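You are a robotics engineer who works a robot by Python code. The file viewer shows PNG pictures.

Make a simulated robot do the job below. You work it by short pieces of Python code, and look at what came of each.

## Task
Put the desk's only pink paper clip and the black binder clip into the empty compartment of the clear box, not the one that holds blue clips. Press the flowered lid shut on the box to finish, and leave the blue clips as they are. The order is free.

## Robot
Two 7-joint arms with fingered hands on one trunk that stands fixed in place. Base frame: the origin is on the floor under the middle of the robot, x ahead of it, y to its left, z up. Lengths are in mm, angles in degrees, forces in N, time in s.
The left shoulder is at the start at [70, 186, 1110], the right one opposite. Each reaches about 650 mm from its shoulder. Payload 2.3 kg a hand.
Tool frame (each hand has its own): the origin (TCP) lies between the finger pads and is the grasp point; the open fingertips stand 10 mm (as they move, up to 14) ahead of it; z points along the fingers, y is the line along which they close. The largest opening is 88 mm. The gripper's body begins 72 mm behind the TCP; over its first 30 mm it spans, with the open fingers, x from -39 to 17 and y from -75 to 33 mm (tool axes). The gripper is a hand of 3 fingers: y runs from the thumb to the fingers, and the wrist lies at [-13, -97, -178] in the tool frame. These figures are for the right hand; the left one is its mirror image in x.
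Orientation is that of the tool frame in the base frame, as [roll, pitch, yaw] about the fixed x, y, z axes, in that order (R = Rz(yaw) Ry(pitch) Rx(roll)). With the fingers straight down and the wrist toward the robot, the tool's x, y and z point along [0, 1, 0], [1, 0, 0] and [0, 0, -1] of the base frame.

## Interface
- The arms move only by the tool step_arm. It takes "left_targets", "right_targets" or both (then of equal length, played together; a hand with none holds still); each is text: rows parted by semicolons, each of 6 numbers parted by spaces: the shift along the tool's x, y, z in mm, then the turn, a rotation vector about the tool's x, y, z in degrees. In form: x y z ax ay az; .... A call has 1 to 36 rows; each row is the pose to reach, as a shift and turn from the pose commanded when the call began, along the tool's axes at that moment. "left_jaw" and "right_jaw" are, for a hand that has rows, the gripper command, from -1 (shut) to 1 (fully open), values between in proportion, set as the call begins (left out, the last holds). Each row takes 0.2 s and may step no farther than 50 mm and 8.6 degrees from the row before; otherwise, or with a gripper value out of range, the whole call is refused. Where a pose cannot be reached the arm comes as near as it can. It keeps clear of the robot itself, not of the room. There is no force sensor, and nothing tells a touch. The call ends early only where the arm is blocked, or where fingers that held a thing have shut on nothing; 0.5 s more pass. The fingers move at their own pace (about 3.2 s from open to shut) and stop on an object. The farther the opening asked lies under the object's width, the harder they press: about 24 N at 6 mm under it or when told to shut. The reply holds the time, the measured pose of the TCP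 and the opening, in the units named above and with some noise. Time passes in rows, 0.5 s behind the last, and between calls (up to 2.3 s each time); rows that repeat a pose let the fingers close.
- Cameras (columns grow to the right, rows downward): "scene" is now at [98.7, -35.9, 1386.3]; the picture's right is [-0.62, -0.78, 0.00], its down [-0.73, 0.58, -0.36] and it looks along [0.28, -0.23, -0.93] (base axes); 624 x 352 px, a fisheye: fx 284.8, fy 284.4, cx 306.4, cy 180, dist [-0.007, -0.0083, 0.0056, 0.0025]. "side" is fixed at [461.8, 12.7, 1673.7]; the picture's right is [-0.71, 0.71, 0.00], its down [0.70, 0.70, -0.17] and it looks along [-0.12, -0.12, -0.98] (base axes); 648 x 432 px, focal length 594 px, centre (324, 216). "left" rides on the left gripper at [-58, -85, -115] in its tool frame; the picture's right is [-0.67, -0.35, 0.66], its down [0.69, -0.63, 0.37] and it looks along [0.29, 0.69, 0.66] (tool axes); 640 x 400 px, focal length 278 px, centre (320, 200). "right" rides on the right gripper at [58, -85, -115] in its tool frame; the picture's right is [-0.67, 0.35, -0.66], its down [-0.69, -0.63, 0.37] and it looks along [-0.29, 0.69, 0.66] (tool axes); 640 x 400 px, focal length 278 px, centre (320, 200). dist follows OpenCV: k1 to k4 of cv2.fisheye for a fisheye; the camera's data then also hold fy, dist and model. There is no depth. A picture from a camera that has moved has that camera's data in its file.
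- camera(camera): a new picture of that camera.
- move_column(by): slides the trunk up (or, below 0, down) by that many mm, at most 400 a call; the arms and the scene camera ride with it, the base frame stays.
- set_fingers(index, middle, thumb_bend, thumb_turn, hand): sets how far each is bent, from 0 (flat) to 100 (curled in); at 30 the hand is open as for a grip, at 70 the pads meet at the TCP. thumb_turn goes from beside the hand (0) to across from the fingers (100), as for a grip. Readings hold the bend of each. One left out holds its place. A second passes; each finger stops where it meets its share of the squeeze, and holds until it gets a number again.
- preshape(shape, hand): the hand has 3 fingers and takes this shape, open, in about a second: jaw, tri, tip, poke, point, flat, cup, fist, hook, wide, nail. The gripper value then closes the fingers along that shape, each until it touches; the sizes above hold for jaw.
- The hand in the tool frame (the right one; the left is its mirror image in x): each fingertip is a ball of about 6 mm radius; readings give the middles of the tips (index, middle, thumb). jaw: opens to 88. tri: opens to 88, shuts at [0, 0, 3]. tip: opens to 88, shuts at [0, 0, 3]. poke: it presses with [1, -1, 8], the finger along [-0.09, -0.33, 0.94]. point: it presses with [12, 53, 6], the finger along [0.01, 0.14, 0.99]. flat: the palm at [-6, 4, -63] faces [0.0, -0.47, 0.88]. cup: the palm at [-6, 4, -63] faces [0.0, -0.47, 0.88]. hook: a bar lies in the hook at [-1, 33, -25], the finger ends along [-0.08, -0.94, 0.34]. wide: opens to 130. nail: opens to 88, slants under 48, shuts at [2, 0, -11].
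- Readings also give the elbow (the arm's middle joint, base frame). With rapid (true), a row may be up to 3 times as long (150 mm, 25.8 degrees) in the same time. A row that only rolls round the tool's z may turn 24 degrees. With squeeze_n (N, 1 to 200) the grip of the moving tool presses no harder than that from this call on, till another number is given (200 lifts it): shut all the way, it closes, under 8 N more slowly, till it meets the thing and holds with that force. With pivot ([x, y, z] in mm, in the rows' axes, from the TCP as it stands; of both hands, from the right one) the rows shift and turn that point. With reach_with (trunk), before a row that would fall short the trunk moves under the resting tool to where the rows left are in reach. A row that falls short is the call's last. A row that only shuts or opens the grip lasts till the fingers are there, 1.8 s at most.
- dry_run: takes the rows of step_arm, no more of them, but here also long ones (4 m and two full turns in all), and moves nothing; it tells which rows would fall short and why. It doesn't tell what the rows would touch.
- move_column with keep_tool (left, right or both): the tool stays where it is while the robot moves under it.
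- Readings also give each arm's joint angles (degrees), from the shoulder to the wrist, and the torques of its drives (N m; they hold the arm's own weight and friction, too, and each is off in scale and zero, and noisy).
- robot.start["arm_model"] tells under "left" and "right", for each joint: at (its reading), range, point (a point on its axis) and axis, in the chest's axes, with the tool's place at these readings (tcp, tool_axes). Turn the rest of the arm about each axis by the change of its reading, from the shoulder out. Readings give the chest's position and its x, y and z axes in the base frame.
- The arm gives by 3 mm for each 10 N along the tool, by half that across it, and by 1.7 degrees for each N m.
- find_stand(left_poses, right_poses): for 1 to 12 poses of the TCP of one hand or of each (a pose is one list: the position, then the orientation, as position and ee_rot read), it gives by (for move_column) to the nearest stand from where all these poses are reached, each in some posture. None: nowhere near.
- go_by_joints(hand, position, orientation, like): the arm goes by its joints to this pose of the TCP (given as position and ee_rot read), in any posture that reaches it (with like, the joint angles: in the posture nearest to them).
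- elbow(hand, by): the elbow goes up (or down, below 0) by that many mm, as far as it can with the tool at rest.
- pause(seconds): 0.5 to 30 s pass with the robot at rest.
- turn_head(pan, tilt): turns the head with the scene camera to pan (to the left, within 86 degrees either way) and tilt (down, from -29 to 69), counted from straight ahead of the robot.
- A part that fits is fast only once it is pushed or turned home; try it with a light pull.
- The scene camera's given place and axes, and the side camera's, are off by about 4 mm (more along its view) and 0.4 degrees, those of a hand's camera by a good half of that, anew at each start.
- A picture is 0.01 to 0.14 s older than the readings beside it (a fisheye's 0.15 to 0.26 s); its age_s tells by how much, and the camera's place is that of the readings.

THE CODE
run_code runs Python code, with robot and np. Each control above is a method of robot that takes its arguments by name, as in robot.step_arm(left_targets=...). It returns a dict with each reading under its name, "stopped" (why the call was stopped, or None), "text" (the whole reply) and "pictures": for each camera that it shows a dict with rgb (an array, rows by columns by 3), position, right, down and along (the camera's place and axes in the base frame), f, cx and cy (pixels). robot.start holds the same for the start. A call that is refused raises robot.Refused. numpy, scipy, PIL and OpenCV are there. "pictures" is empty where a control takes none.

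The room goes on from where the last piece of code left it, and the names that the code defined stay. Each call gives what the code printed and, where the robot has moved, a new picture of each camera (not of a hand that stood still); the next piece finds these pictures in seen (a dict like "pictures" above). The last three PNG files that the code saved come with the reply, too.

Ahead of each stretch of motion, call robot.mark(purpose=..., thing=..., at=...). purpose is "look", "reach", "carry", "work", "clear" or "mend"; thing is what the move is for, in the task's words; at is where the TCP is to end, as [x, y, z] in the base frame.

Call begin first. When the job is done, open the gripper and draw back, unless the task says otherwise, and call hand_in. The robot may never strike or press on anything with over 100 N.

Request:
begin()

```text
The code runs in /workdir/runs/start0.
time: 0.0
left_position: [356.1, 130.3, 1111.4]
left_ee_rot: [-179.8, -0.1, 90.0]
left_grip_width: 87.6
left_shape: jaw
left_bend: [30.0, 30.0, 30.0, 97.0]
left_fingertips: [[-4.5, 48.8, 2.0], [8.8, 50.2, 3.1], [0.4, -49.9, 1.3]]
left_joint angles: [156.9, 43.2, 62.9, 119.5, 106.2, 75.0, -110.9]
left_joint torques: [3.8, -0.68, 1.35, -1.46, -0.31, -0.19, 0.04]
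left_elbow: [153.4, 327.4, 1273.0]
right_position: [381.3, -197.5, 1134.2]
right_ee_rot: [-179.8, -0.1, 90.1]
right_grip_width: 87.8
right_shape: jaw
right_bend: [30.0, 30.0, 30.0, 97.0]
right_fingertips: [[5.1, 48.8, 2.3], [-8.5, 50.3, 3.3], [0.1, -50.1, 1.0]]
right_joint angles: [162.8, 50.6, 52.2, 109.1, 108.4, 75.2, -131.3]
right_joint torques: [3.03, -1.67, 2.09, -1.47, -0.1, -0.3, 0.05]
right_elbow: [130.2, -352.7, 1259.2]
trunk travel left (down, up): [-668.0, 172.0]
chest position: [3.8, -1.4, 1109.9]
chest axes: [[1.0, 0.0, -0.0033], [0.0, 1.0, 0.0005], [0.0033, -0.0005, 1.0]]
head pan, tilt: [-38.5, 68.8]
at 0 s; pictures: scene, right, left, side
```

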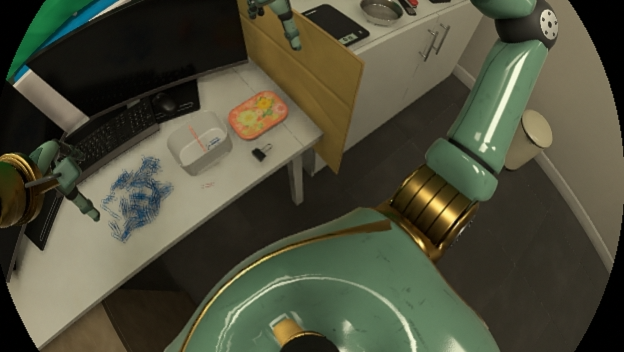

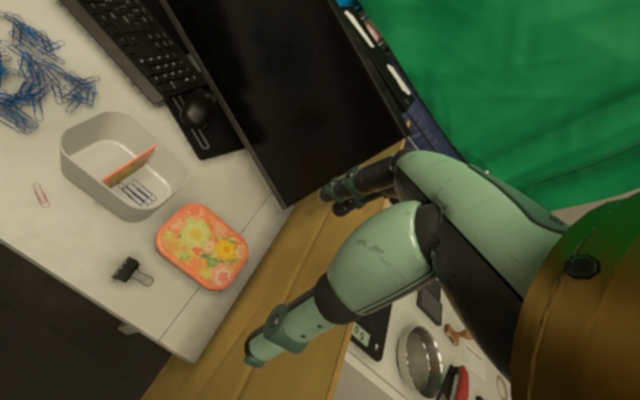

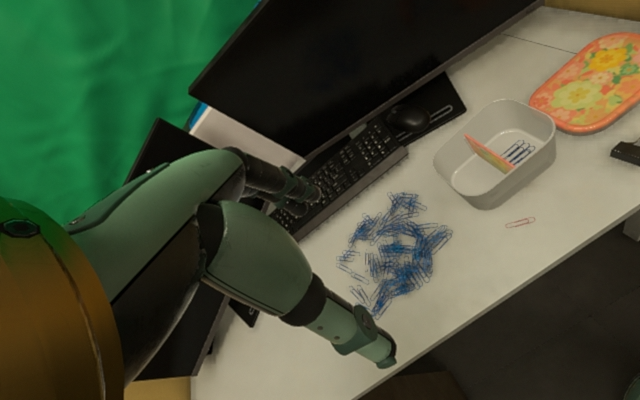

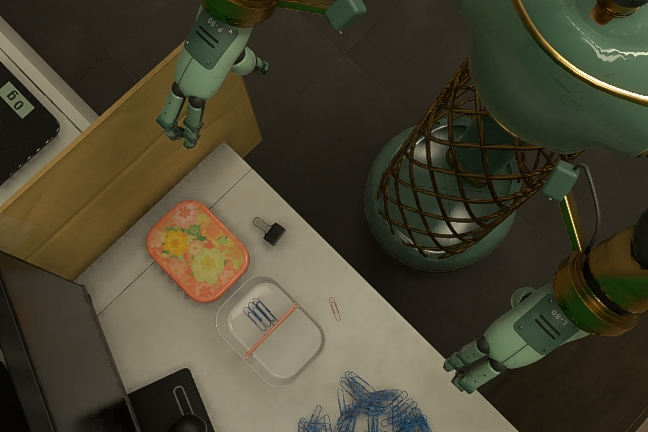

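```python
from PIL import Image
import cv2, json
S=robot.start
print(S.keys())
for k,p in S['pictures'].items():
    print(k,{a:(b if a!='rgb' else b.shape) for a,b in p.items()})
print(S['arm_model'])
def crop(p,box,scale,name):
    im=Image.fromarray(np.asarray(p['rgb']).astype(np.uint8)).crop(box)
    im=im.resize((im.width*scale,im.height*scale),Image.BICUBIC); im.save(name)
P=S['pictures']
crop(P['side'],(130,170,370,410),5,'a.png')
crop(P['right'],(10,90,270,310),5,'b.png')
crop(P['left'],(410,20,640,250),5,'c.png')
```

```text
dict_keys(['stopped', 'text', 'time', 'left_position', 'left_ee_rot', 'left_grip_width', 'left_shape', 'left_bend', 'left_fingertips', 'left_joint angles', 'left_joint torques', 'left_elbow', 'right_position', 'right_ee_rot', 'right_grip_width', 'right_shape', 'right_bend', 'right_fingertips', 'right_joint angles', 'right_joint torques', 'right_elbow', 'trunk travel left (down, up)', 'chest position', 'chest axes', 'head pan, tilt', 'pictures', 'arm_model'])
scene {'position': array([  98.7,  -35.9, 1386.3]), 'right': array([-0.6226, -0.7826,  0.0017]), 'down': array([-0.7306,  0.5804, -0.3596]), 'along': array([ 0.2805, -0.2251, -0.9331]), 'f': 284.8, 'cx': 306.4, 'cy': 180.0, 'fy': 284.4, 'dist': array([-0.007 , -0.0083,  0.0056,  0.0025]), 'model': 'fisheye', 'age_s': 0.207, 'rgb': (352, 624, 3)}
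right {'position': array([ 296. , -140.1, 1249.4]), 'right': array([ 0.3497, -0.6701,  0.6548]), 'down': array([-0.6297, -0.6856, -0.3653]), 'along': array([ 0.6937, -0.2845, -0.6617]), 'f': 277.8, 'cx': 320.0, 'cy': 200.0, 'age_s': 0.019, 'rgb': (400, 640, 3)}
left {'position': array([ 270.5,   72.5, 1225.3]), 'right': array([-0.3507, -0.6685, -0.6558]), 'down': array([-0.6287,  0.6871, -0.3642]), 'along': array([ 0.6941,  0.2845, -0.6613]), 'f': 277.8, 'cx': 320.0, 'cy': 200.0, 'age_s': 0.045, 'rgb': (400, 640, 3)}
side {'position': array([ 461.8,   12.7, 1673.7]), 'right': array([-0.7067,  0.7075,  0.    ]), 'down': array([ 0.6966,  0.6958, -0.1748]), 'along': array([-0.1236, -0.1235, -0.9846]), 'f': 593.5, 'cx': 324.0, 'cy': 216.0, 'age_s': 0.078, 'rgb': (432, 648, 3)}
{'left': {'at': [156.89, 43.17, 62.89, 119.54, 106.16, 74.96, -110.9], 'range': [[-66.0, 170.0], [-23.0, 147.0], [-147.0, 147.0], [2.0, 144.0], [-164.0, 164.0], [-115.0, 115.0], [-172.0, 172.0]], 'point': [[66.3, 132.8, -0.1], [66.3, 186.5, -0.2], [85.8, 233.5, 45.9], [146.4, 328.2, 162.3], [188.7, 273.6, 180.3], [250.7, 144.0, 180.7], [284.0, 144.0, 137.0]], 'axis': [[0.0, -1.0, 0.0005], [-0.9211, 0.0002, 0.3894], [-0.284, -0.6845, -0.6714], [0.6985, 0.332, -0.634], [-0.4315, 0.9021, -0.003], [0.7428, 0.3571, 0.5664], [-0.6064, 0.0003, 0.7951]], 'slides': [False, False, False, False, False, False, False], 'tcp': [348.6, 131.3, 3.5], 'tool_axes': [[-0.0001, 1.0, -0.0005], [1.0, 0.0001, 0.0058], [0.0058, -0.0005, -1.0]]}, 'right': {'at': [162.85, 50.58, 52.16, 109.12, 108.36, 75.18, -131.26], 'range': [[-66.0, 170.0], [-23.0, 147.0], [-147.0, 147.0], [2.0, 144.0], [-164.0, 164.0], [-115.0, 115.0], [-172.0, 172.0]], 'point': [[66.3, -131.6, 0.0], [66.3, -185.3, 0.0], [79.0, -238.4, 41.8], [126.3, -350.5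, 148.4], [180.8, -314.4, 177.0], [275.9, -210.0, 203.3], [309.2, -209.9, 159.6]], 'axis': [[0.0, -1.0, 0.0005], [0.9565, -0.0002, -0.2917], [0.1852, -0.7722, 0.6078], [-0.6172, 0.3899, 0.6835], [0.6618, 0.727, 0.1829], [-0.5983, 0.6593, -0.4554], [0.6059, 0.0004, -0.7955]], 'slides': [False, False, False, False, False, False, False], 'tcp': [373.7, -197.2, 26.0], 'tool_axes': [[-0.0005, 1.0, 0.0001], [1.0, 0.0005, 0.0051], [0.0051, 0.0001, -1.0]]}}
at 0 s; pictures: a.png, b.png, c.png
```

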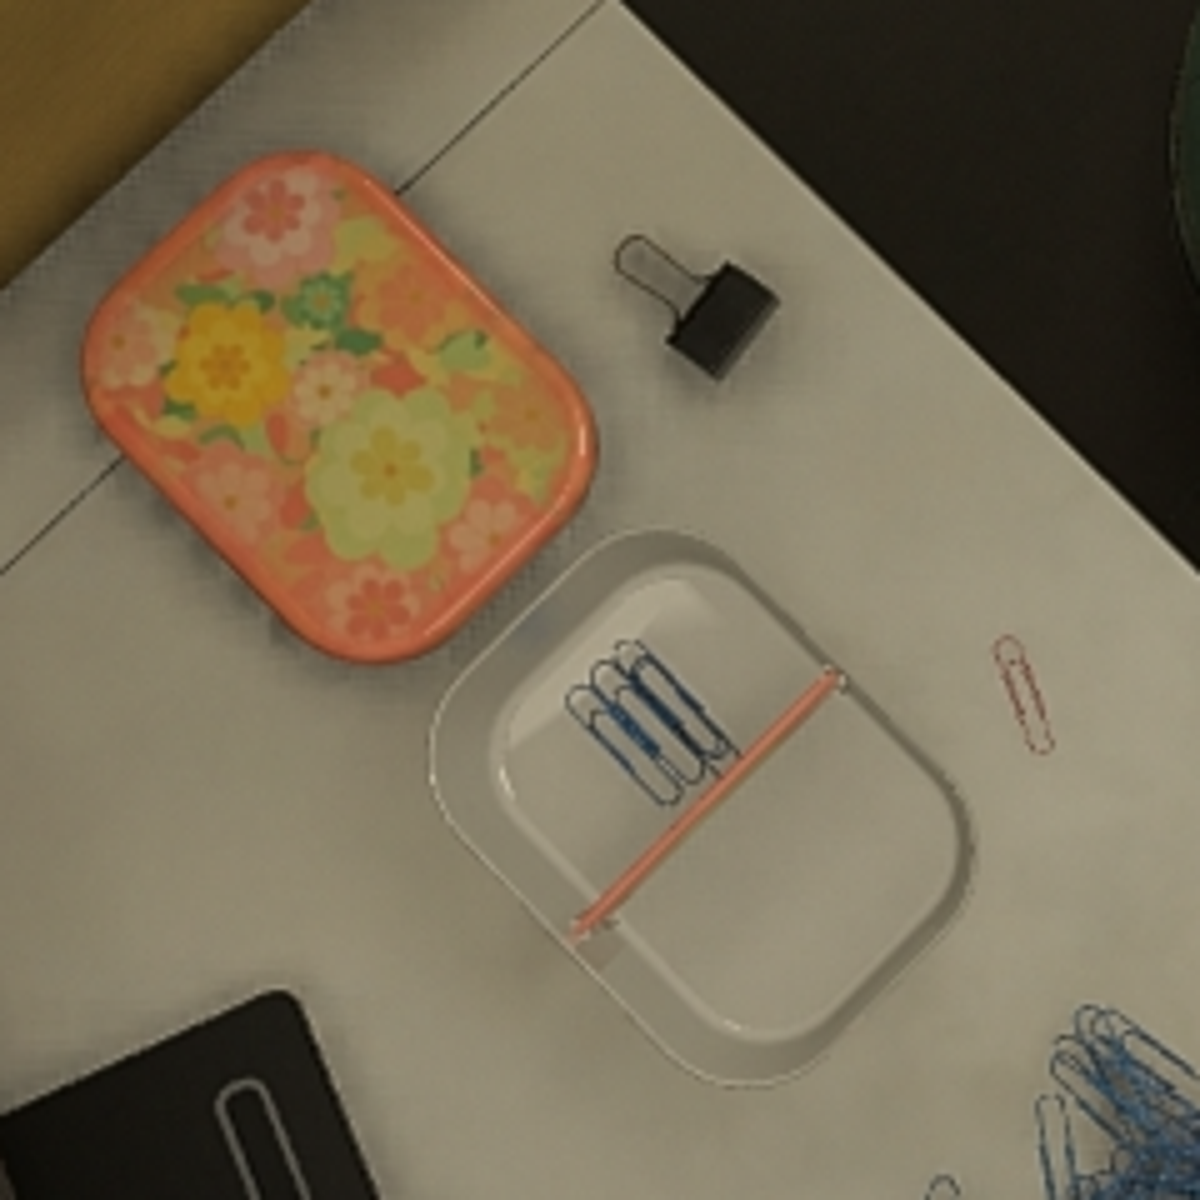

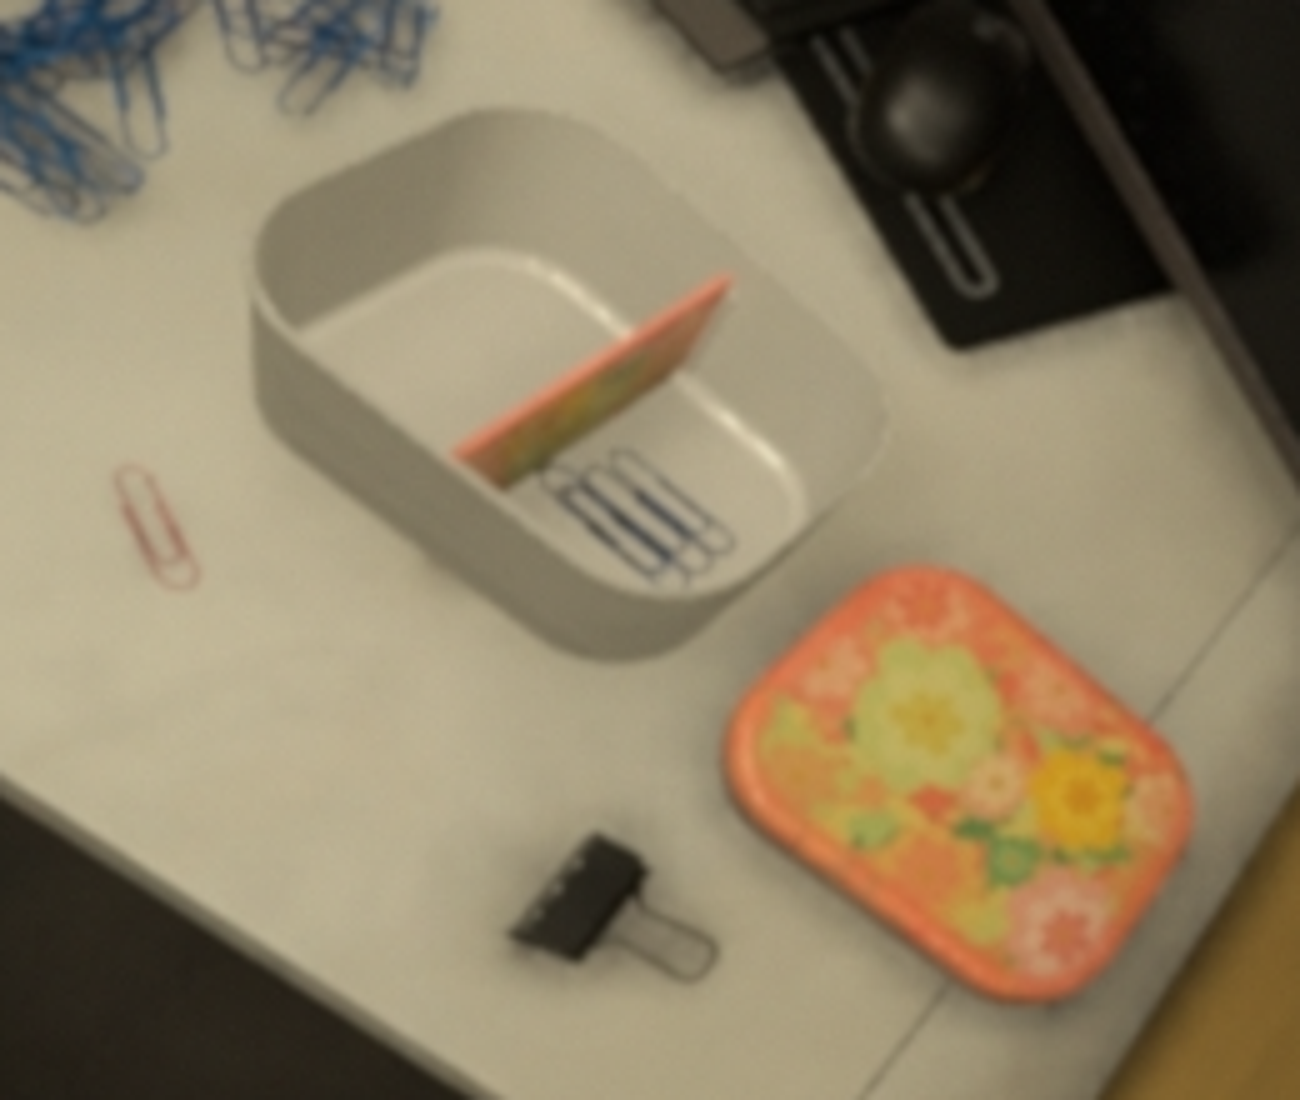

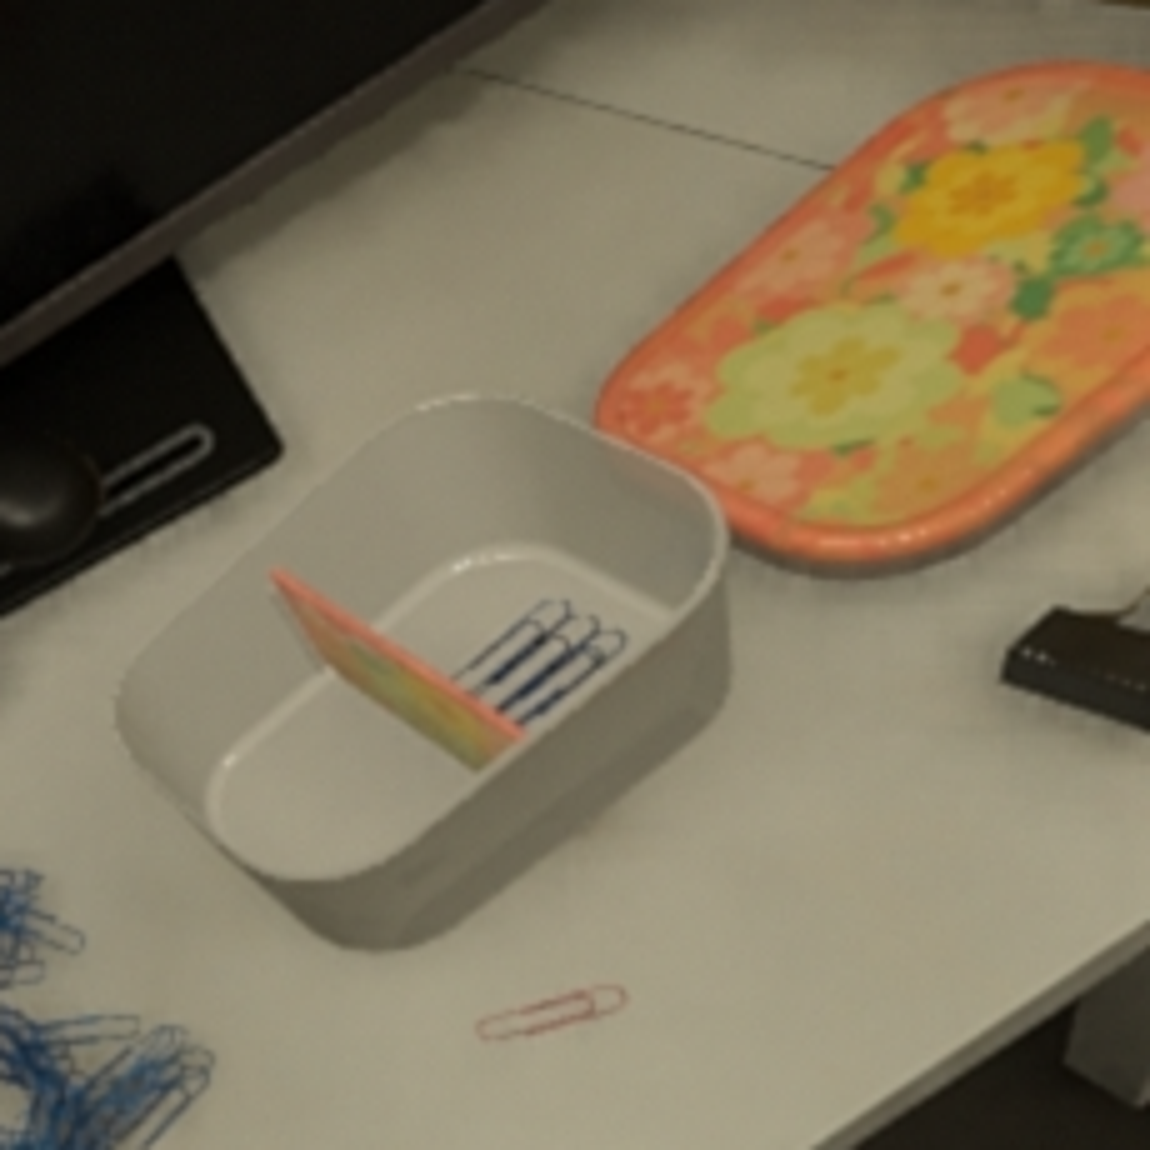

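```python
from scipy.spatial.transform import Rotation as Rot
from scipy.optimize import least_squares
np.set_printoptions(precision=2,suppress=True,linewidth=150)
def ray(p,uv):
    x=(uv[0]-p['cx'])/p['f']; y=(uv[1]-p['cy'])/p.get('fy',p['f'])
    if p.get('model')=='fisheye':
        rd=np.hypot(x,y); th=rd; k=p['dist']
        for _ in range(20): th=rd/(1+k[0]*th**2+k[1]*th**4+k[2]*th**6+k[3]*th**8)
        s=np.tan(th)/max(rd,1e-9); x*=s;y*=s
    d=np.array(p['along'])+x*np.array(p['right'])+y*np.array(p['down'])
    return np.array(p['position'],float),d/np.linalg.norm(d)
def proj(p,X):
    X=np.atleast_2d(X)-p['position']
    z=X@p['along']; x=X@p['right']/z; y=X@p['down']/z
    if p.get('model')=='fisheye':
        r=np.hypot(x,y); th=np.arctan(r);k=p['dist']
        s=th*(1+k[0]*th**2+k[1]*th**4+k[2]*th**6+k[3]*th**8)/np.maximum(r,1e-9); x=x*s;y=y*s
    return np.stack([p['cx']+p['f']*x,p['cy']+p.get('fy',p['f'])*y],-1).squeeze()
def tri(obs):
    A=np.zeros((3,3));b=np.zeros(3)
    for p,uv in obs:
        o,d=ray(p,uv); M=np.eye(3)-np.outer(d,d);A+=M;b+=M@o
    X=np.linalg.solve(A,b)
    return X,[np.round(proj(p,X)-uv,1) for p,uv in obs]
def onz(p,uv,z):
    o,d=ray(p,uv); return o+d*(z-o[2])/d[2]
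a=lambda u,v:(P['side'],np.array([130+u/5,170+v/5]))
b=lambda u,v:(P['right'],np.array([10+u/5,90+v/5]))
c=lambda u,v:(P['left'],np.array([410+u/5,20+v/5]))
F={'pink':[a(1024,694),b(157,527),c(552,1012)],
'pinkL':[a(1044,753),b(128,465),c(478,1031)],
'pinkR':[a(1004,635),b(186,588),c(627,994)],
'green':[a(391,470),b(928,720),c(840,375)],
'yellow':[a(228,366),b(1082,797),c(985,194)],
'white':[a(327,392),b(997,783),c(950,290)],
'divfar':[a(578,932),b(729,277),c(274,573)],
'divnear':[a(836,675),b(453,455),c(526,738)],
'handle':[a(622,242),b(712,970)],
'bc1':[a(728,263),b(580,962)],
'bc2':[a(668,342),b(648,870),c(1057,607)],
'bc3':[a(718,380),b(596,833),c(1005,660)],
'bc4':[a(779,300),b(512,932)],
}
for k,o in F.items(): print(k,*tri(o))
crop(P['scene'],(140,70,320,210),6,'a.png')
crop(P['side'],(0,0,648,432),2,'b.png')
crop(P['scene'],(0,0,624,352),2,'c.png')
```

```text
pink [434.5   12.98 738.96] [array([1.7, 0.1]), array([2.1, 0.5]), array([-0.5, -0.4])]
pinkL [442.91  30.47 739.33] [array([1.9, 0.2]), array([2.3, 0.6]), array([-0.2, -0.5])]
pinkR [426.21  -4.15 738.26] [array([1.7, 0.3]), array([1.8, 0.6]), array([-0.4, -0.6])]
green [ 525.68 -176.13  750.76] [array([ 1. , -0.2]), array([0.9, 0.6]), array([-1.5,  0.3])]
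yellow [ 539.59 -236.54  751.42] [array([ 0.7, -0.4]), array([0.5, 0.6]), array([-1.9,  0.4])]
white [ 523.48 -208.69  750.7 ] [array([ 0.6, -0.3]), array([0.5, 0.5]), array([-1.5,  0.3])]
divfar [574.23 -30.27 804.73] [array([ 1.4, -0. ]), array([1.3, 0.9]), array([-1. , -0.1])]
divnear [471.99 -29.91 808.98] [array([0.9, 0.2]), array([0.8, 0.5]), array([-0.3, -0.3])]
handle [ 425.18 -179.84  736.05] [array([0.8, 0.4]), array([0.9, 0.1])]
bc1 [ 405.86 -149.85  740.45] [array([1. , 0.3]), array([1.4, 0.1])]
bc2 [ 436.57 -144.98  742.82] [array([ 1.2, -0. ]), array([ 1.7, -0.1]), array([-0.4,  0.3])]
bc3 [ 434.07 -125.84  745.97] [array([ 0.6, -0.5]), array([0.6, 0.4]), array([-1.7,  0.1])]
bc4 [ 402.61 -130.17  739.14] [array([1. , 0.3]), array([1.3, 0. ])]
at 0 s; pictures: a.png, b.png, c.png
```

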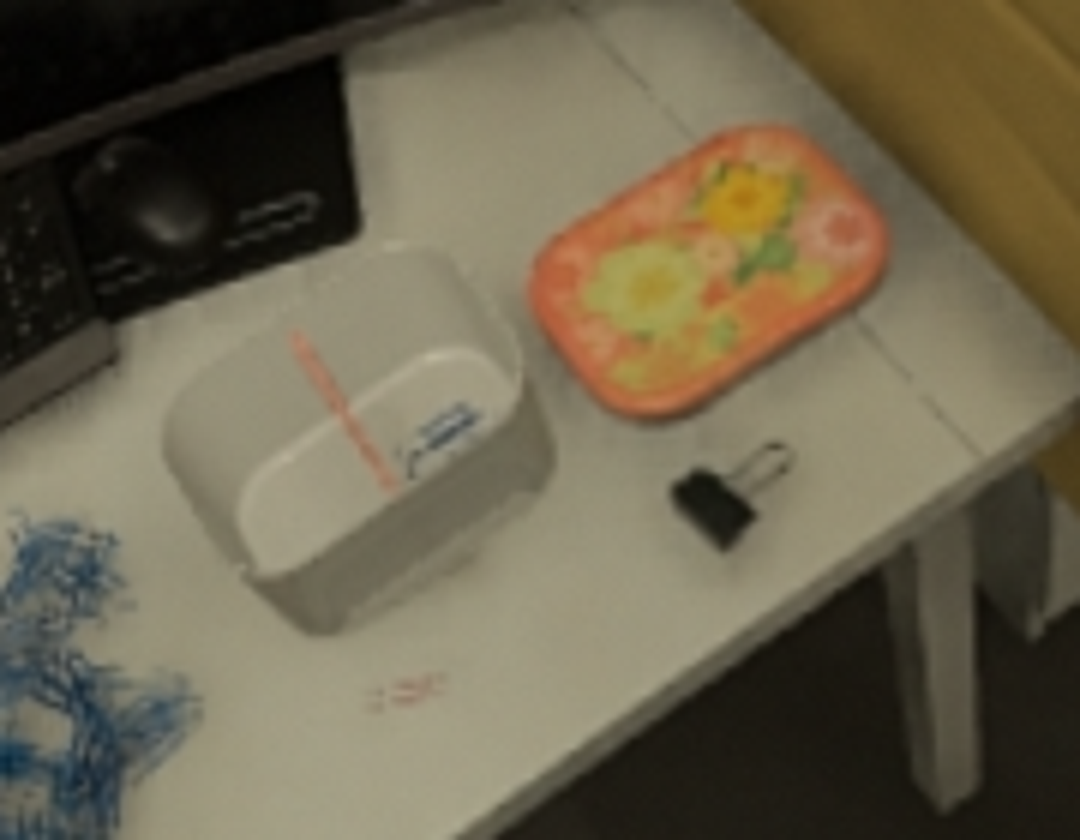

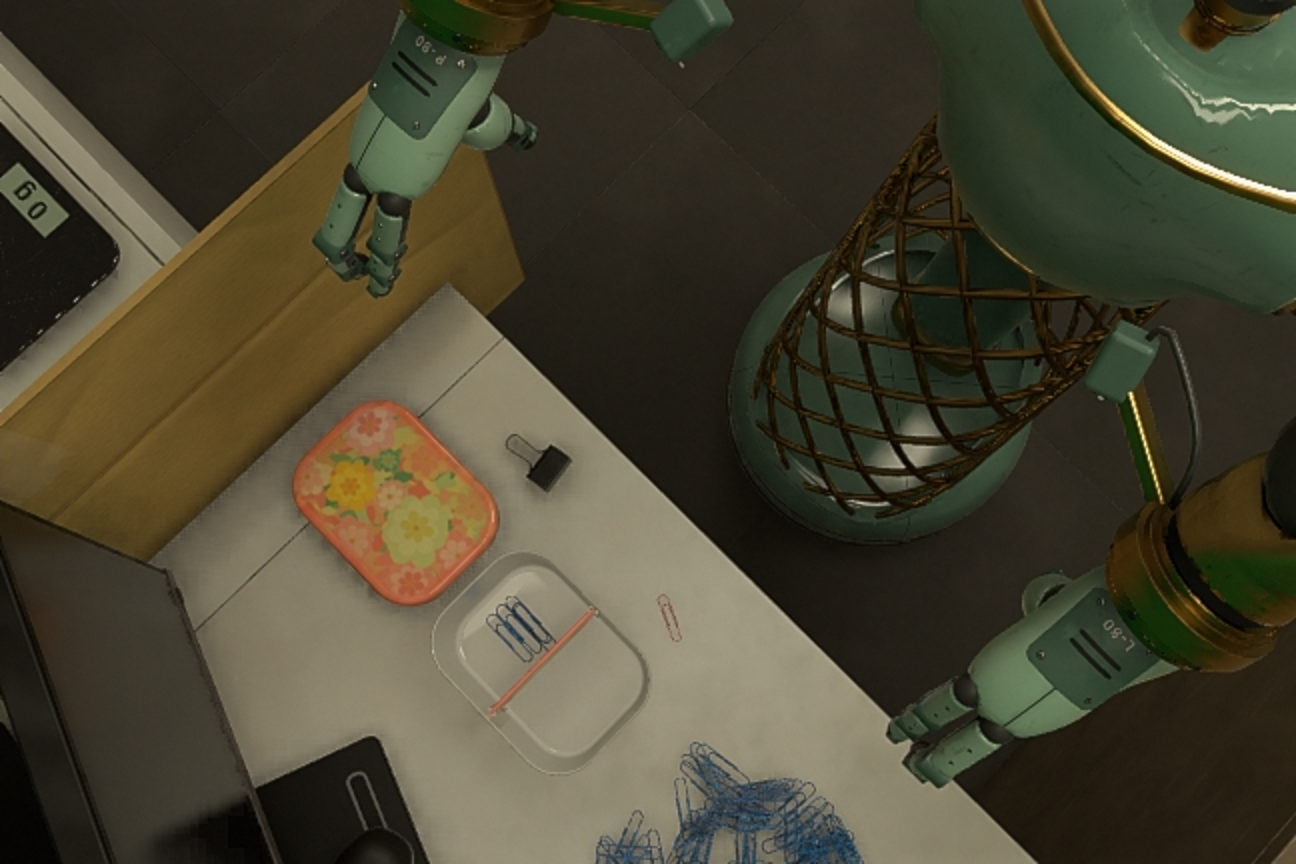

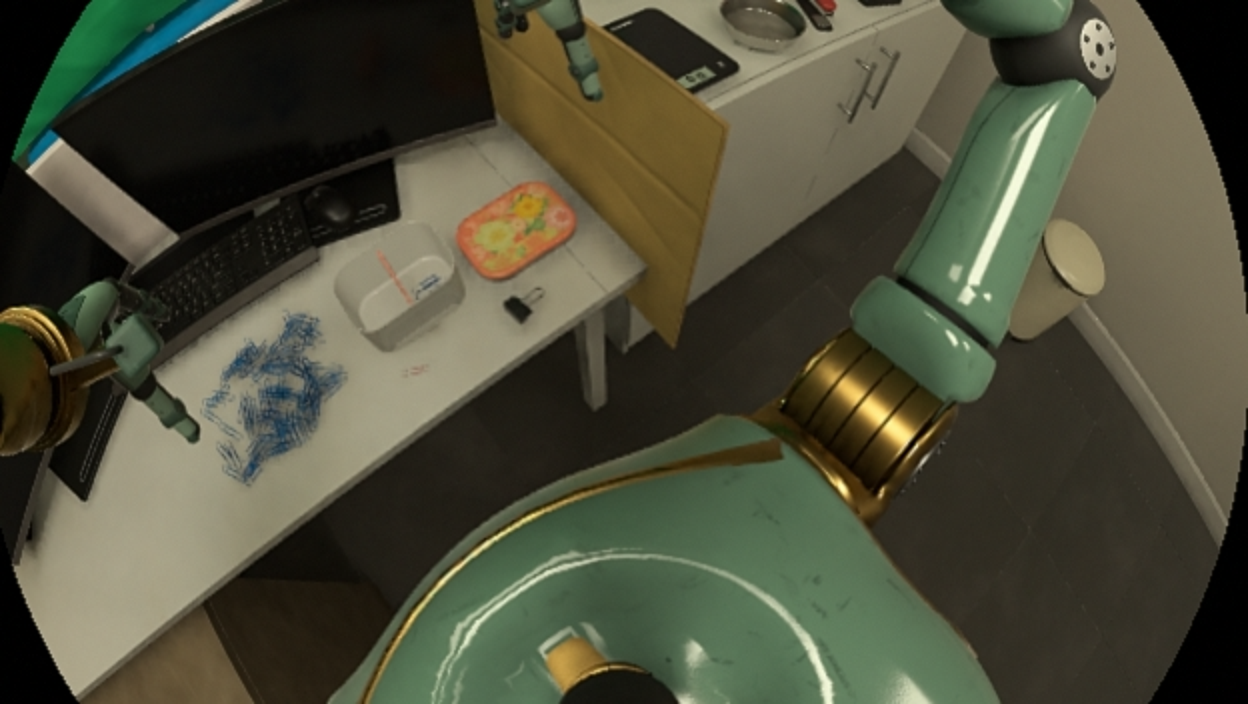

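```python
def avgcam(name,n=6):
    ps=[robot.camera(camera=name)['pictures'][name] for _ in range(n)]
    p=dict(ps[-1]); p['rgb']=np.mean([q['rgb'].astype(float) for q in ps],0)
    for k in('position','right','down','along'):
        p[k]=np.mean([q[k] for q in ps],0)
    return p
P0={k:avgcam(k) for k in P}
for k in P0: print(k,P0[k]['position'],P0[k]['along'])
s=lambda u,v:(P['scene'],np.array([u/2,v/2])); sd=lambda u,v:(P['side'],np.array([u/2,v/2]))
print('desk corner',tri([s(647,268),sd(449,284),(P['right'],np.array([195,363.]))]))
print('board low corner',tri([s(675,346),sd(523,279)]))
for yy in(-330,-340,-350,-360):
    o,d=ray(*s(728,126)); print('board top',o+d*(yy-o[1])/d[1],end=' ')
    o,d=ray(*sd(362,86)); print(o+d*(yy-o[1])/d[1],end=' ')
    o,d=ray(*sd(0,412)); print(o+d*(yy-o[1])/d[1])
print('monitor low right',tri([s(496,124),sd(168,572),(P['right'],np.array([283,208.]))]))
print('pad corner',tri([a(293,990),b(955,351),c(284,450)]))
crop(P0['side'],(130,170,370,410),5,'a.png')
crop(P0['right'],(10,90,270,310),5,'b.png')
crop(P0['left'],(410,20,640,250),5,'c.png')
```

```text
scene [  98.7  -35.9 1386.3] [ 0.28 -0.23 -0.93]
right [ 296.  -140.1 1249.4] [ 0.69 -0.28 -0.66]
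left [ 270.5   72.5 1225.3] [ 0.69  0.28 -0.66]
side [ 461.8   12.7 1673.7] [-0.12 -0.12 -0.98]
desk corner (array([ 370.96, -311.46,  728.15]), [array([-0.2,  0.3]), array([-0.3, -0.7]), array([ 0.2, -0.5])])
board low corner (array([ 302.04, -319.96,  570.98]), [array([-0.8,  0.5]), array([-0.9, -1.1])])
board top [ 309.75 -330.   1038.3 ] [ 353.93 -330.   1029.64] [ 626.4  -330.   1028.56]
board top [ 316.93 -340.   1026.47] [ 350.78 -340.   1010.85] [ 631.2  -340.   1009.74]
board top [ 324.1  -350.   1014.64] [ 347.63 -350.    992.05] [ 636.01 -350.    990.91]
board top [ 331.28 -360.   1002.8 ] [ 344.48 -360.    973.26] [ 640.81 -360.    972.08]
monitor low right (array([ 676.21, -274.14,  789.69]), [array([-1. ,  0.2]), array([0.8, 0.4]), array([1.1, 1.4])])
pad corner (array([655.98, -83.81, 744.61]), [array([ 0.3, -0.4]), array([0.4, 0.2]), array([-0.7,  0.3])])
at 0 s; pictures: a.png, b.png, c.png
```

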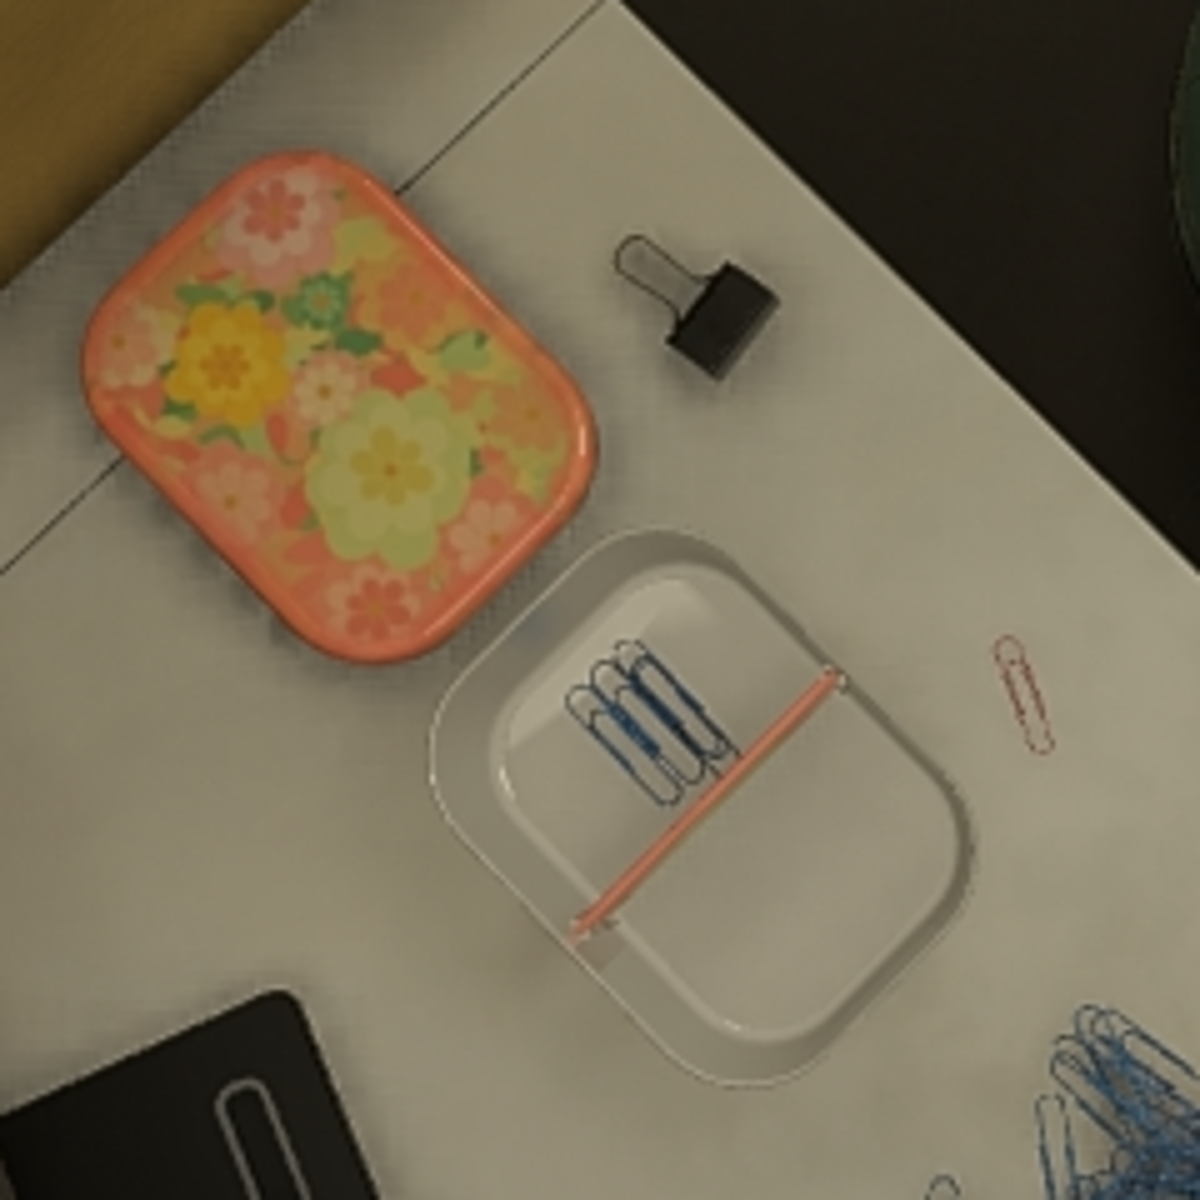

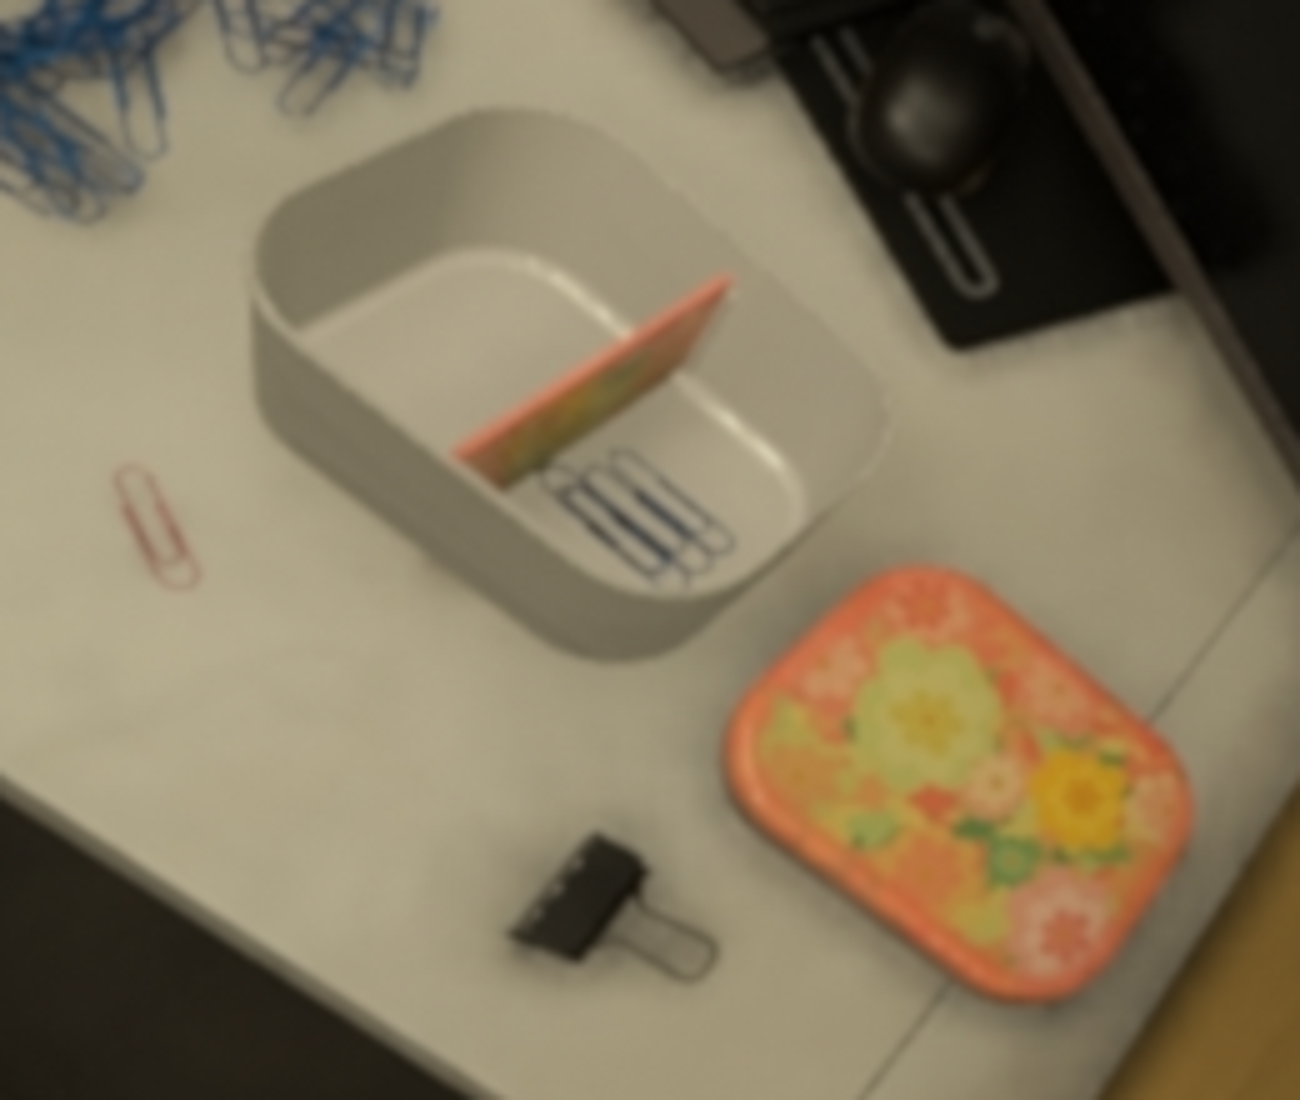

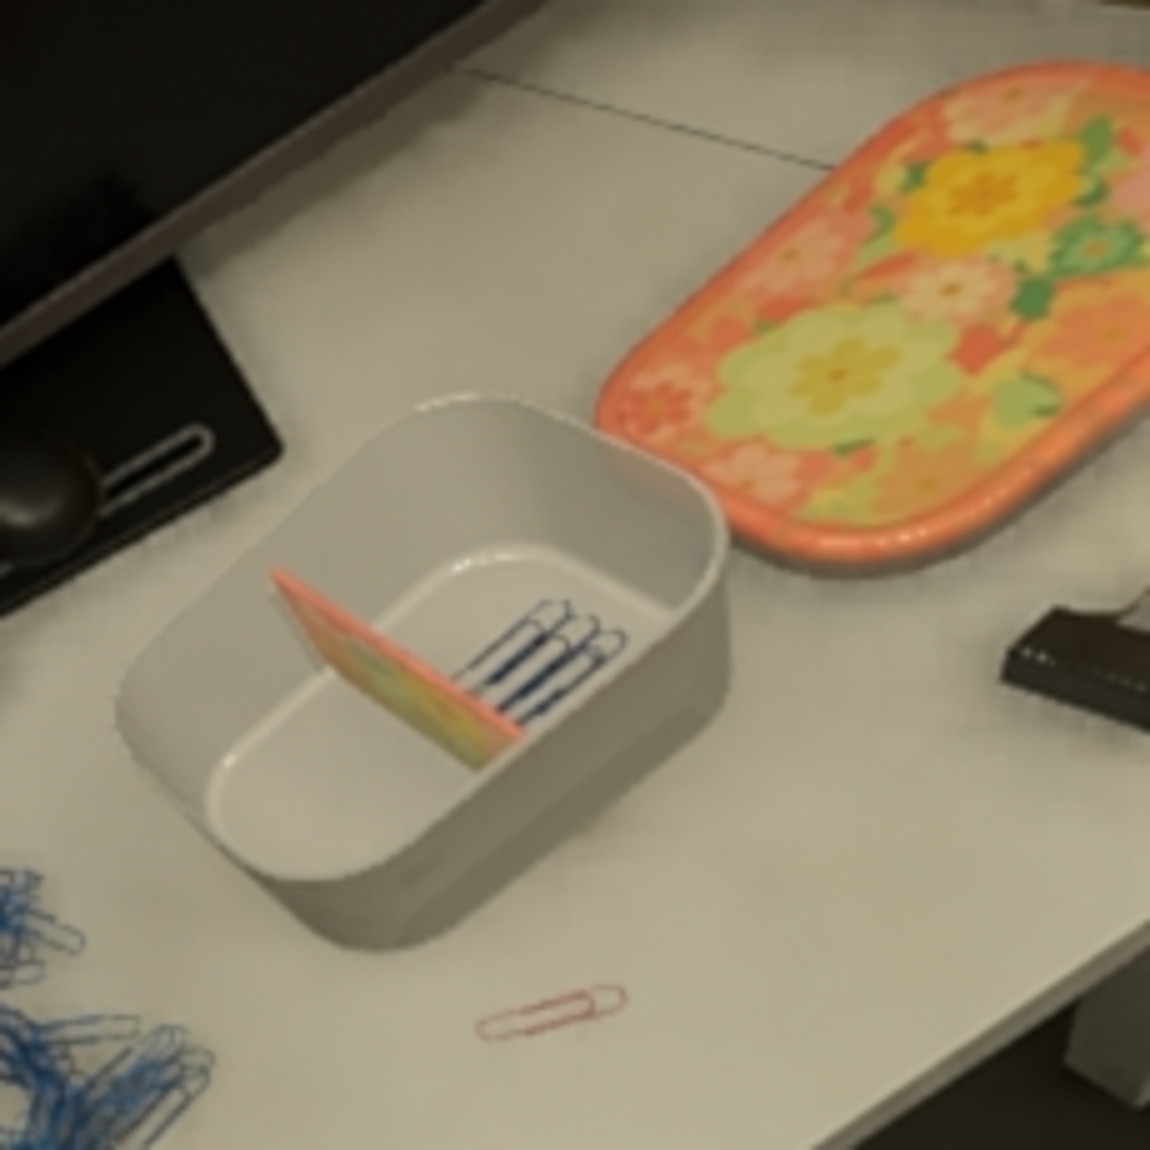

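```python
def corr(p,e):
    q=dict(p); M=np.stack([p['right'],p['down'],p['along']],1)
    q['position']=p['position']+M@e[:3]
    M2=M@Rot.from_rotvec(np.radians(e[3:6])).as_matrix()
    q['right'],q['down'],q['along']=M2.T
    return q
for k in P: P[k]['name']=k; P0[k]['name']=k
sc=lambda u,v:(P['scene'],np.array([140+u/6,70+v/6]))
def rr_sd(XY,cx,cy,th,hx,hy,r):
    d=XY-[cx,cy]; c_,s_=np.cos(np.radians(th)),np.sin(np.radians(th))
    q=np.abs(np.stack([d[:,0]*c_+d[:,1]*s_,-d[:,0]*s_+d[:,1]*c_],1))-[hx-r,hy-r]
    return np.linalg.norm(np.maximum(q,0),axis=1)+np.minimum(q.max(1),0)-r
def rr_pts(cx,cy,th,hx,hy,r,z,n=12):
    out=[]
    for i,(sx,sy) in enumerate([(1,1),(-1,1),(-1,-1),(1,-1)]):
        for t in np.linspace(0,np.pi/2,n)+i*np.pi/2: out.append([sx*(hx-r)+r*np.cos(t),sy*(hy-r)+r*np.sin(t),0])
    return Rot.from_euler('z',th,degrees=True).apply(out)+[cx,cy,z]
PT={ # name:(plane,dz,obs)
'pinkL':('desk',0.6,F['pinkL']),'pinkR':('desk',0.6,F['pinkR']),'pink':('desk',0.6,F['pink']+[sc(407,692)]),
'green':('lid',0,F['green']+[sc(648,289)]),'yellow':('lid',0,F['yellow']+[sc(745,200)]),'white':('lid',0,F['white']+[sc(717,252)]),
'f1':('lid',0,[a(375,607),b(927,606),c(657,405)]),
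'f2':('lid',0,[a(231,501),b(1057,695),c(792,257)]),
'f3':('lid',0,[a(119,343),b(1163,805),c(1016,95)]),
'f4':('lid',0,[a(274,213),b(1065,932),sc(843,232)]),
'f5':('lid',0,[a(530,415),b(800,775),c(930,478)]),
'pad':(None,0,[a(293,990),b(955,351),c(284,450),sc(360,236)]),
'divfar':(None,0,F['divfar']),
'seam':('desk',0,[sd(503,337),sc(983,457),(P['right'],np.array([158.5,342.]))]),
}
RIM=[a(*u) for u in [(429,770),(440,712),(490,652),(560,582),(610,540),(660,527),(715,545),(800,630),(900,732),(955,795),(974,850),(955,910),(890,983),(820,1058),(750,1087),(690,1066),(620,998),(520,895),(455,828)]]+\
[b(*u) for u in [(252,270),(275,205),(370,155),(470,112),(530,107),(600,130),(670,185),(800,305),(870,375),(890,420),(865,475),(790,545),(730,590),(670,602),(600,580),(500,500),(400,420),(290,340)]]+\
[c(*u) for u in [(115,715),(140,655),(250,545),(340,465),(420,405),(480,394),(550,405),(690,470),(729,530),(712,590),(620,670),(480,790),(390,860),(310,882),(250,868),(170,790)]]
def bundle(PT,RIM,verbose=True):
    cams=['scene','side','left','right']; names=list(PT)
    x0=np.r_[np.zeros(24),737,750,523,-30,0,55,72,30,808,np.concatenate([tri(PT[n][2])[0] for n in names])]
    sig={'scene':[2.5,2.5,4,.3,.3,.3],'side':[2.5,2.5,4,.3,.3,.3],'left':[1.4,1.4,2.2,.17,.17,.17],'right':[1.4,1.4,2.2,.17,.17,.17]}
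    def res(x):
        E={k:x[6*i:6*i+6] for i,k in enumerate(cams)}; r=[E[k]/sig[k] for k in cams]
        cache={}
        def cc(p):
            if id(p) not in cache: cache[id(p)]=corr(p,E[p['name']])
            return cache[id(p)]
        Z={'desk':x[24],'lid':x[25]}
        for i,n in enumerate(names):
            X=x[33+3*i:36+3*i]; pl,dz,ob=PT[n]
            if pl: r.append([(X[2]-Z[pl]-dz)/0.2])
            for p,uv in ob: r.append((proj(cc(p),X)-uv)/0.4)
        XY=np.array([onz(cc(p),uv,x[32])[:2] for p,uv in RIM])
        r.append(rr_sd(XY,*x[26:32])/0.9)
        return np.concatenate(r)
    o=least_squares(res,x0,loss='soft_l1',f_scale=2); x=o.x
    sdv=np.sqrt(np.diag(np.linalg.inv(o.jac.T@o.jac)))
    E={k:x[6*i:6*i+6] for i,k in enumerate(cams)}
    X={n:x[33+3*i:36+3*i] for i,n in enumerate(names)}
    if verbose:
        print(E); print('desk,lid z',x[24:26],sdv[24:26]); print('box',x[26:33],sdv[26:33]); print('rms',np.sqrt(np.mean(o.fun**2)))
        for n in names: print(n,X[n],[np.round(proj(corr(p,E[p['name']]),X[n])-uv,1).tolist() for p,uv in PT[n][2]])
        print(o.fun[-len(RIM):]*.9)
    return E,x[24],x[25],x[26:33],X
E,ZD,ZL,BOX,X=bundle(PT,RIM)
```

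```text
{'scene': array([-0.06,  1.1 , -0.58, -0.04, -0.15, -0.09]), 'side': array([ 1.72, -2.72, -1.05,  0.03,  0.28,  0.14]), 'left': array([-0.04, -0.85,  1.47, -0.08,  0.17, -0.18]), 'right': array([-0.22, -0.27,  0.4 , -0.07, -0.08,  0.06])}
desk,lid z [747.86 761.66] [4.76 4.67]
box [517.94 -30.51  -0.06  54.18  73.35  30.59 823.34] [2.53 1.36 0.38 0.49 0.63 1.05 3.97]
rms 0.7874815113416523
pinkL [438.98  30.08 748.47] [[-0.1, 0.1], [0.0, -0.1], [0.2, 0.1]]
pinkR [422.49  -4.1  748.45] [[-0.3, 0.3], [-0.3, -0.1], [0.3, -0.1]]
pink [430.69  12.86 748.47] [[-0.2, 0.1], [-0.1, -0.1], [0.0, 0.2], [0.3, -0.1]]
green [ 519.68 -172.85  761.66] [[0.1, 0.2], [-0.1, 0.0], [-0.0, -0.1], [0.4, -0.0]]
yellow [ 533.39 -232.47  761.67] [[-0.1, 0.2], [-0.2, 0.3], [0.1, -0.1], [-0.2, 0.0]]
white [ 517.49 -204.89  761.65] [[-0.3, 0.2], [-0.3, -0.0], [0.3, -0.3], [-0.7, 0.3]]
f1 [ 552.09 -145.67  761.67] [[0.1, 0.4], [-0.0, 0.2], [0.1, -0.1]]
f2 [ 560.28 -200.61  761.61] [[0.5, 0.0], [0.1, -0.8], [0.2, -0.4]]
f3 [ 551.55 -261.25  761.67] [[0.4, 0.1], [0.6, 1.0], [-0.4, -0.1]]
f4 [ 490.56 -257.42  761.67] [[-0.0, 0.3], [-0.1, 0.5], [-0.1, -0.3]]
f5 [ 478.02 -155.29  761.7 ] [[-0.2, 0.1], [0.1, 0.3], [-0.0, 0.3]]
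pad [649.01 -82.64 752.19] [[-0.6, -0.4], [-0.5, -0.2], [-0.1, 0.3], [-0.1, -0.3]]
divfar [568.66 -29.91 811.74] [[0.1, -0.1], [-0.0, 0.3], [-0.4, -0.1]]
seam [ 365.04 -239.1   747.85] [[0.3, -0.5], [0.2, 0.4], [0.2, -0.7]]
[-0.07 -0.81 -0.89 -0.68 -0.76 -0.39 -0.68 -1.08 -1.22 -1.88 -0.83 -1.09 -0.44  0.19  0.38 -0.74 -0.53 -0.24 -0.04 -0.94  0.09  0.79  0.34  0.62
  0.24  0.43 -0.65 -1.84 -0.82 -0.81  0.44  0.7   1.34  0.52 -0.33 -0.63  0.65 -0.42 -0.19  1.9   0.9   1.6   0.32  1.34  1.02 -0.07  0.71  0.66
  1.77  1.42  1.2   1.25 -1.04]
at 0 s; pictures: none, as the robot has not moved
```

```python
def Rdown(yaw=0,lean_back=0,lean_side=0):
    # yaw: of tool y from base x; lean_back about tool x; lean_side about tool y
    return Rot.from_euler('z',yaw,degrees=True)*Rot.from_matrix(np.array([[0,1,0],[1,0,0],[0,0,-1.]]).T)*Rot.from_euler('x',lean_back,degrees=True)*Rot.from_euler('y',lean_side,degrees=True)
CMD={h:(np.array(S[h+'_position'],float),Rot.from_euler('xyz',S[h+'_ee_rot'],degrees=True)) for h in('left','right')}
def rows(h,poses):
    p0,R0=CMD[h]
    return '; '.join(' '.join('%.3f'%v for v in np.r_[R0.inv().apply(np.array(p)-p0),np.degrees((R0.inv()*R).as_rotvec())]) for p,R in poses)
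pose=lambda p,R:[float(v) for v in np.r_[p,R.as_euler('xyz',degrees=True)]]
Lp=[([425,15,790],Rdown(-26)),([425,15,742],Rdown(-26)),([425,15,850],Rdown(-20)),([520,5,850],Rdown(0)),([520,5,760],Rdown(0))]
Rp=[([415,-135,800],Rdown(8)),([415,-135,755],Rdown(8)),([415,-135,850],Rdown(8)),([520,18,850],Rdown(0)),([520,18,765],Rdown(0)),([520,-205,800],Rdown(0)),([520,-205,750],Rdown(0)),([520,-30,825],Rdown(0))]
print(robot.dry_run(left_targets=rows('left',Lp))['text'])
print(robot.dry_run(right_targets=rows('right',Rp))['text'])
print(robot.find_stand(left_poses=[pose(*q) for q in Lp],right_poses=[pose(*q) for q in Rp])['text'])
# lid outline
def lid_mask(p):
    im=cv2.resize(np.asarray(p['rgb']).astype(np.float32),None,fx=4,fy=4,interpolation=cv2.INTER_CUBIC)
    m=((im[...,0]-im[...,1])/(im[...,0]+im[...,1]+20)>0.15)&(im[...,0]>90)
    return m.astype(np.uint8)
for k in('side','right'):
    p=corr(P0[k],E[k]); m=lid_mask(p)
    n,lab,st,ce=cv2.connectedComponentsWithStats(m)
    u=proj(p,[518,-205,ZL])*4
    i=min([j for j in range(1,n) if st[j,4]>3000],key=lambda j:np.linalg.norm(ce[j]-u))
    cs=max(cv2.findContours((lab==i).astype(np.uint8),cv2.RETR_EXTERNAL,cv2.CHAIN_APPROX_NONE)[0],key=len)[:,0]
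    XY=np.array([onz(p,(q+.5)/4,ZL-4)[:2] for q in cs[::5]])
    o=least_squares(lambda x:rr_sd(XY,*x),[518,-205,0,55,74,30],loss='soft_l1');print(k,o.x,o.fun.std())
p=corr(P0['side'],E['side'])
for n,uv,dz in[('handle',(622,242),5),('bc1',(728,263),3),('bc2',(668,342),3),('bc3',(718,380),10),('bc4',(779,300),3)]: print(n,onz(p,a(*uv)[1],ZD+dz))
```

```text
every row is in reach
left fingertips at the last pose, as now bent (base frame): [[569.0, 0.0, 759.0], [570.0, 14.0, 758.0], [470.0, 5.0, 760.0]]
every row is in reach
right fingertips at the last pose, as now bent (base frame): [[569.0, -26.0, 823.0], [570.0, -40.0, 822.0], [470.0, -31.0, 824.0]]
by: -100.0
side [ 517.57 -200.76   -0.2    57.57   77.15   35.87] 0.21458385608972808
right [ 517.64 -200.91   -0.02   58.5    77.17   36.9 ] 0.2519738739865966
handle [ 419.59 -175.79  752.86]
bc1 [ 400.61 -147.64  750.86]
bc2 [ 431.49 -143.03  750.86]
bc3 [ 429.06 -122.28  757.86]
bc4 [ 397.55 -127.81  750.86]
at 0 s; pictures: scene, side
```

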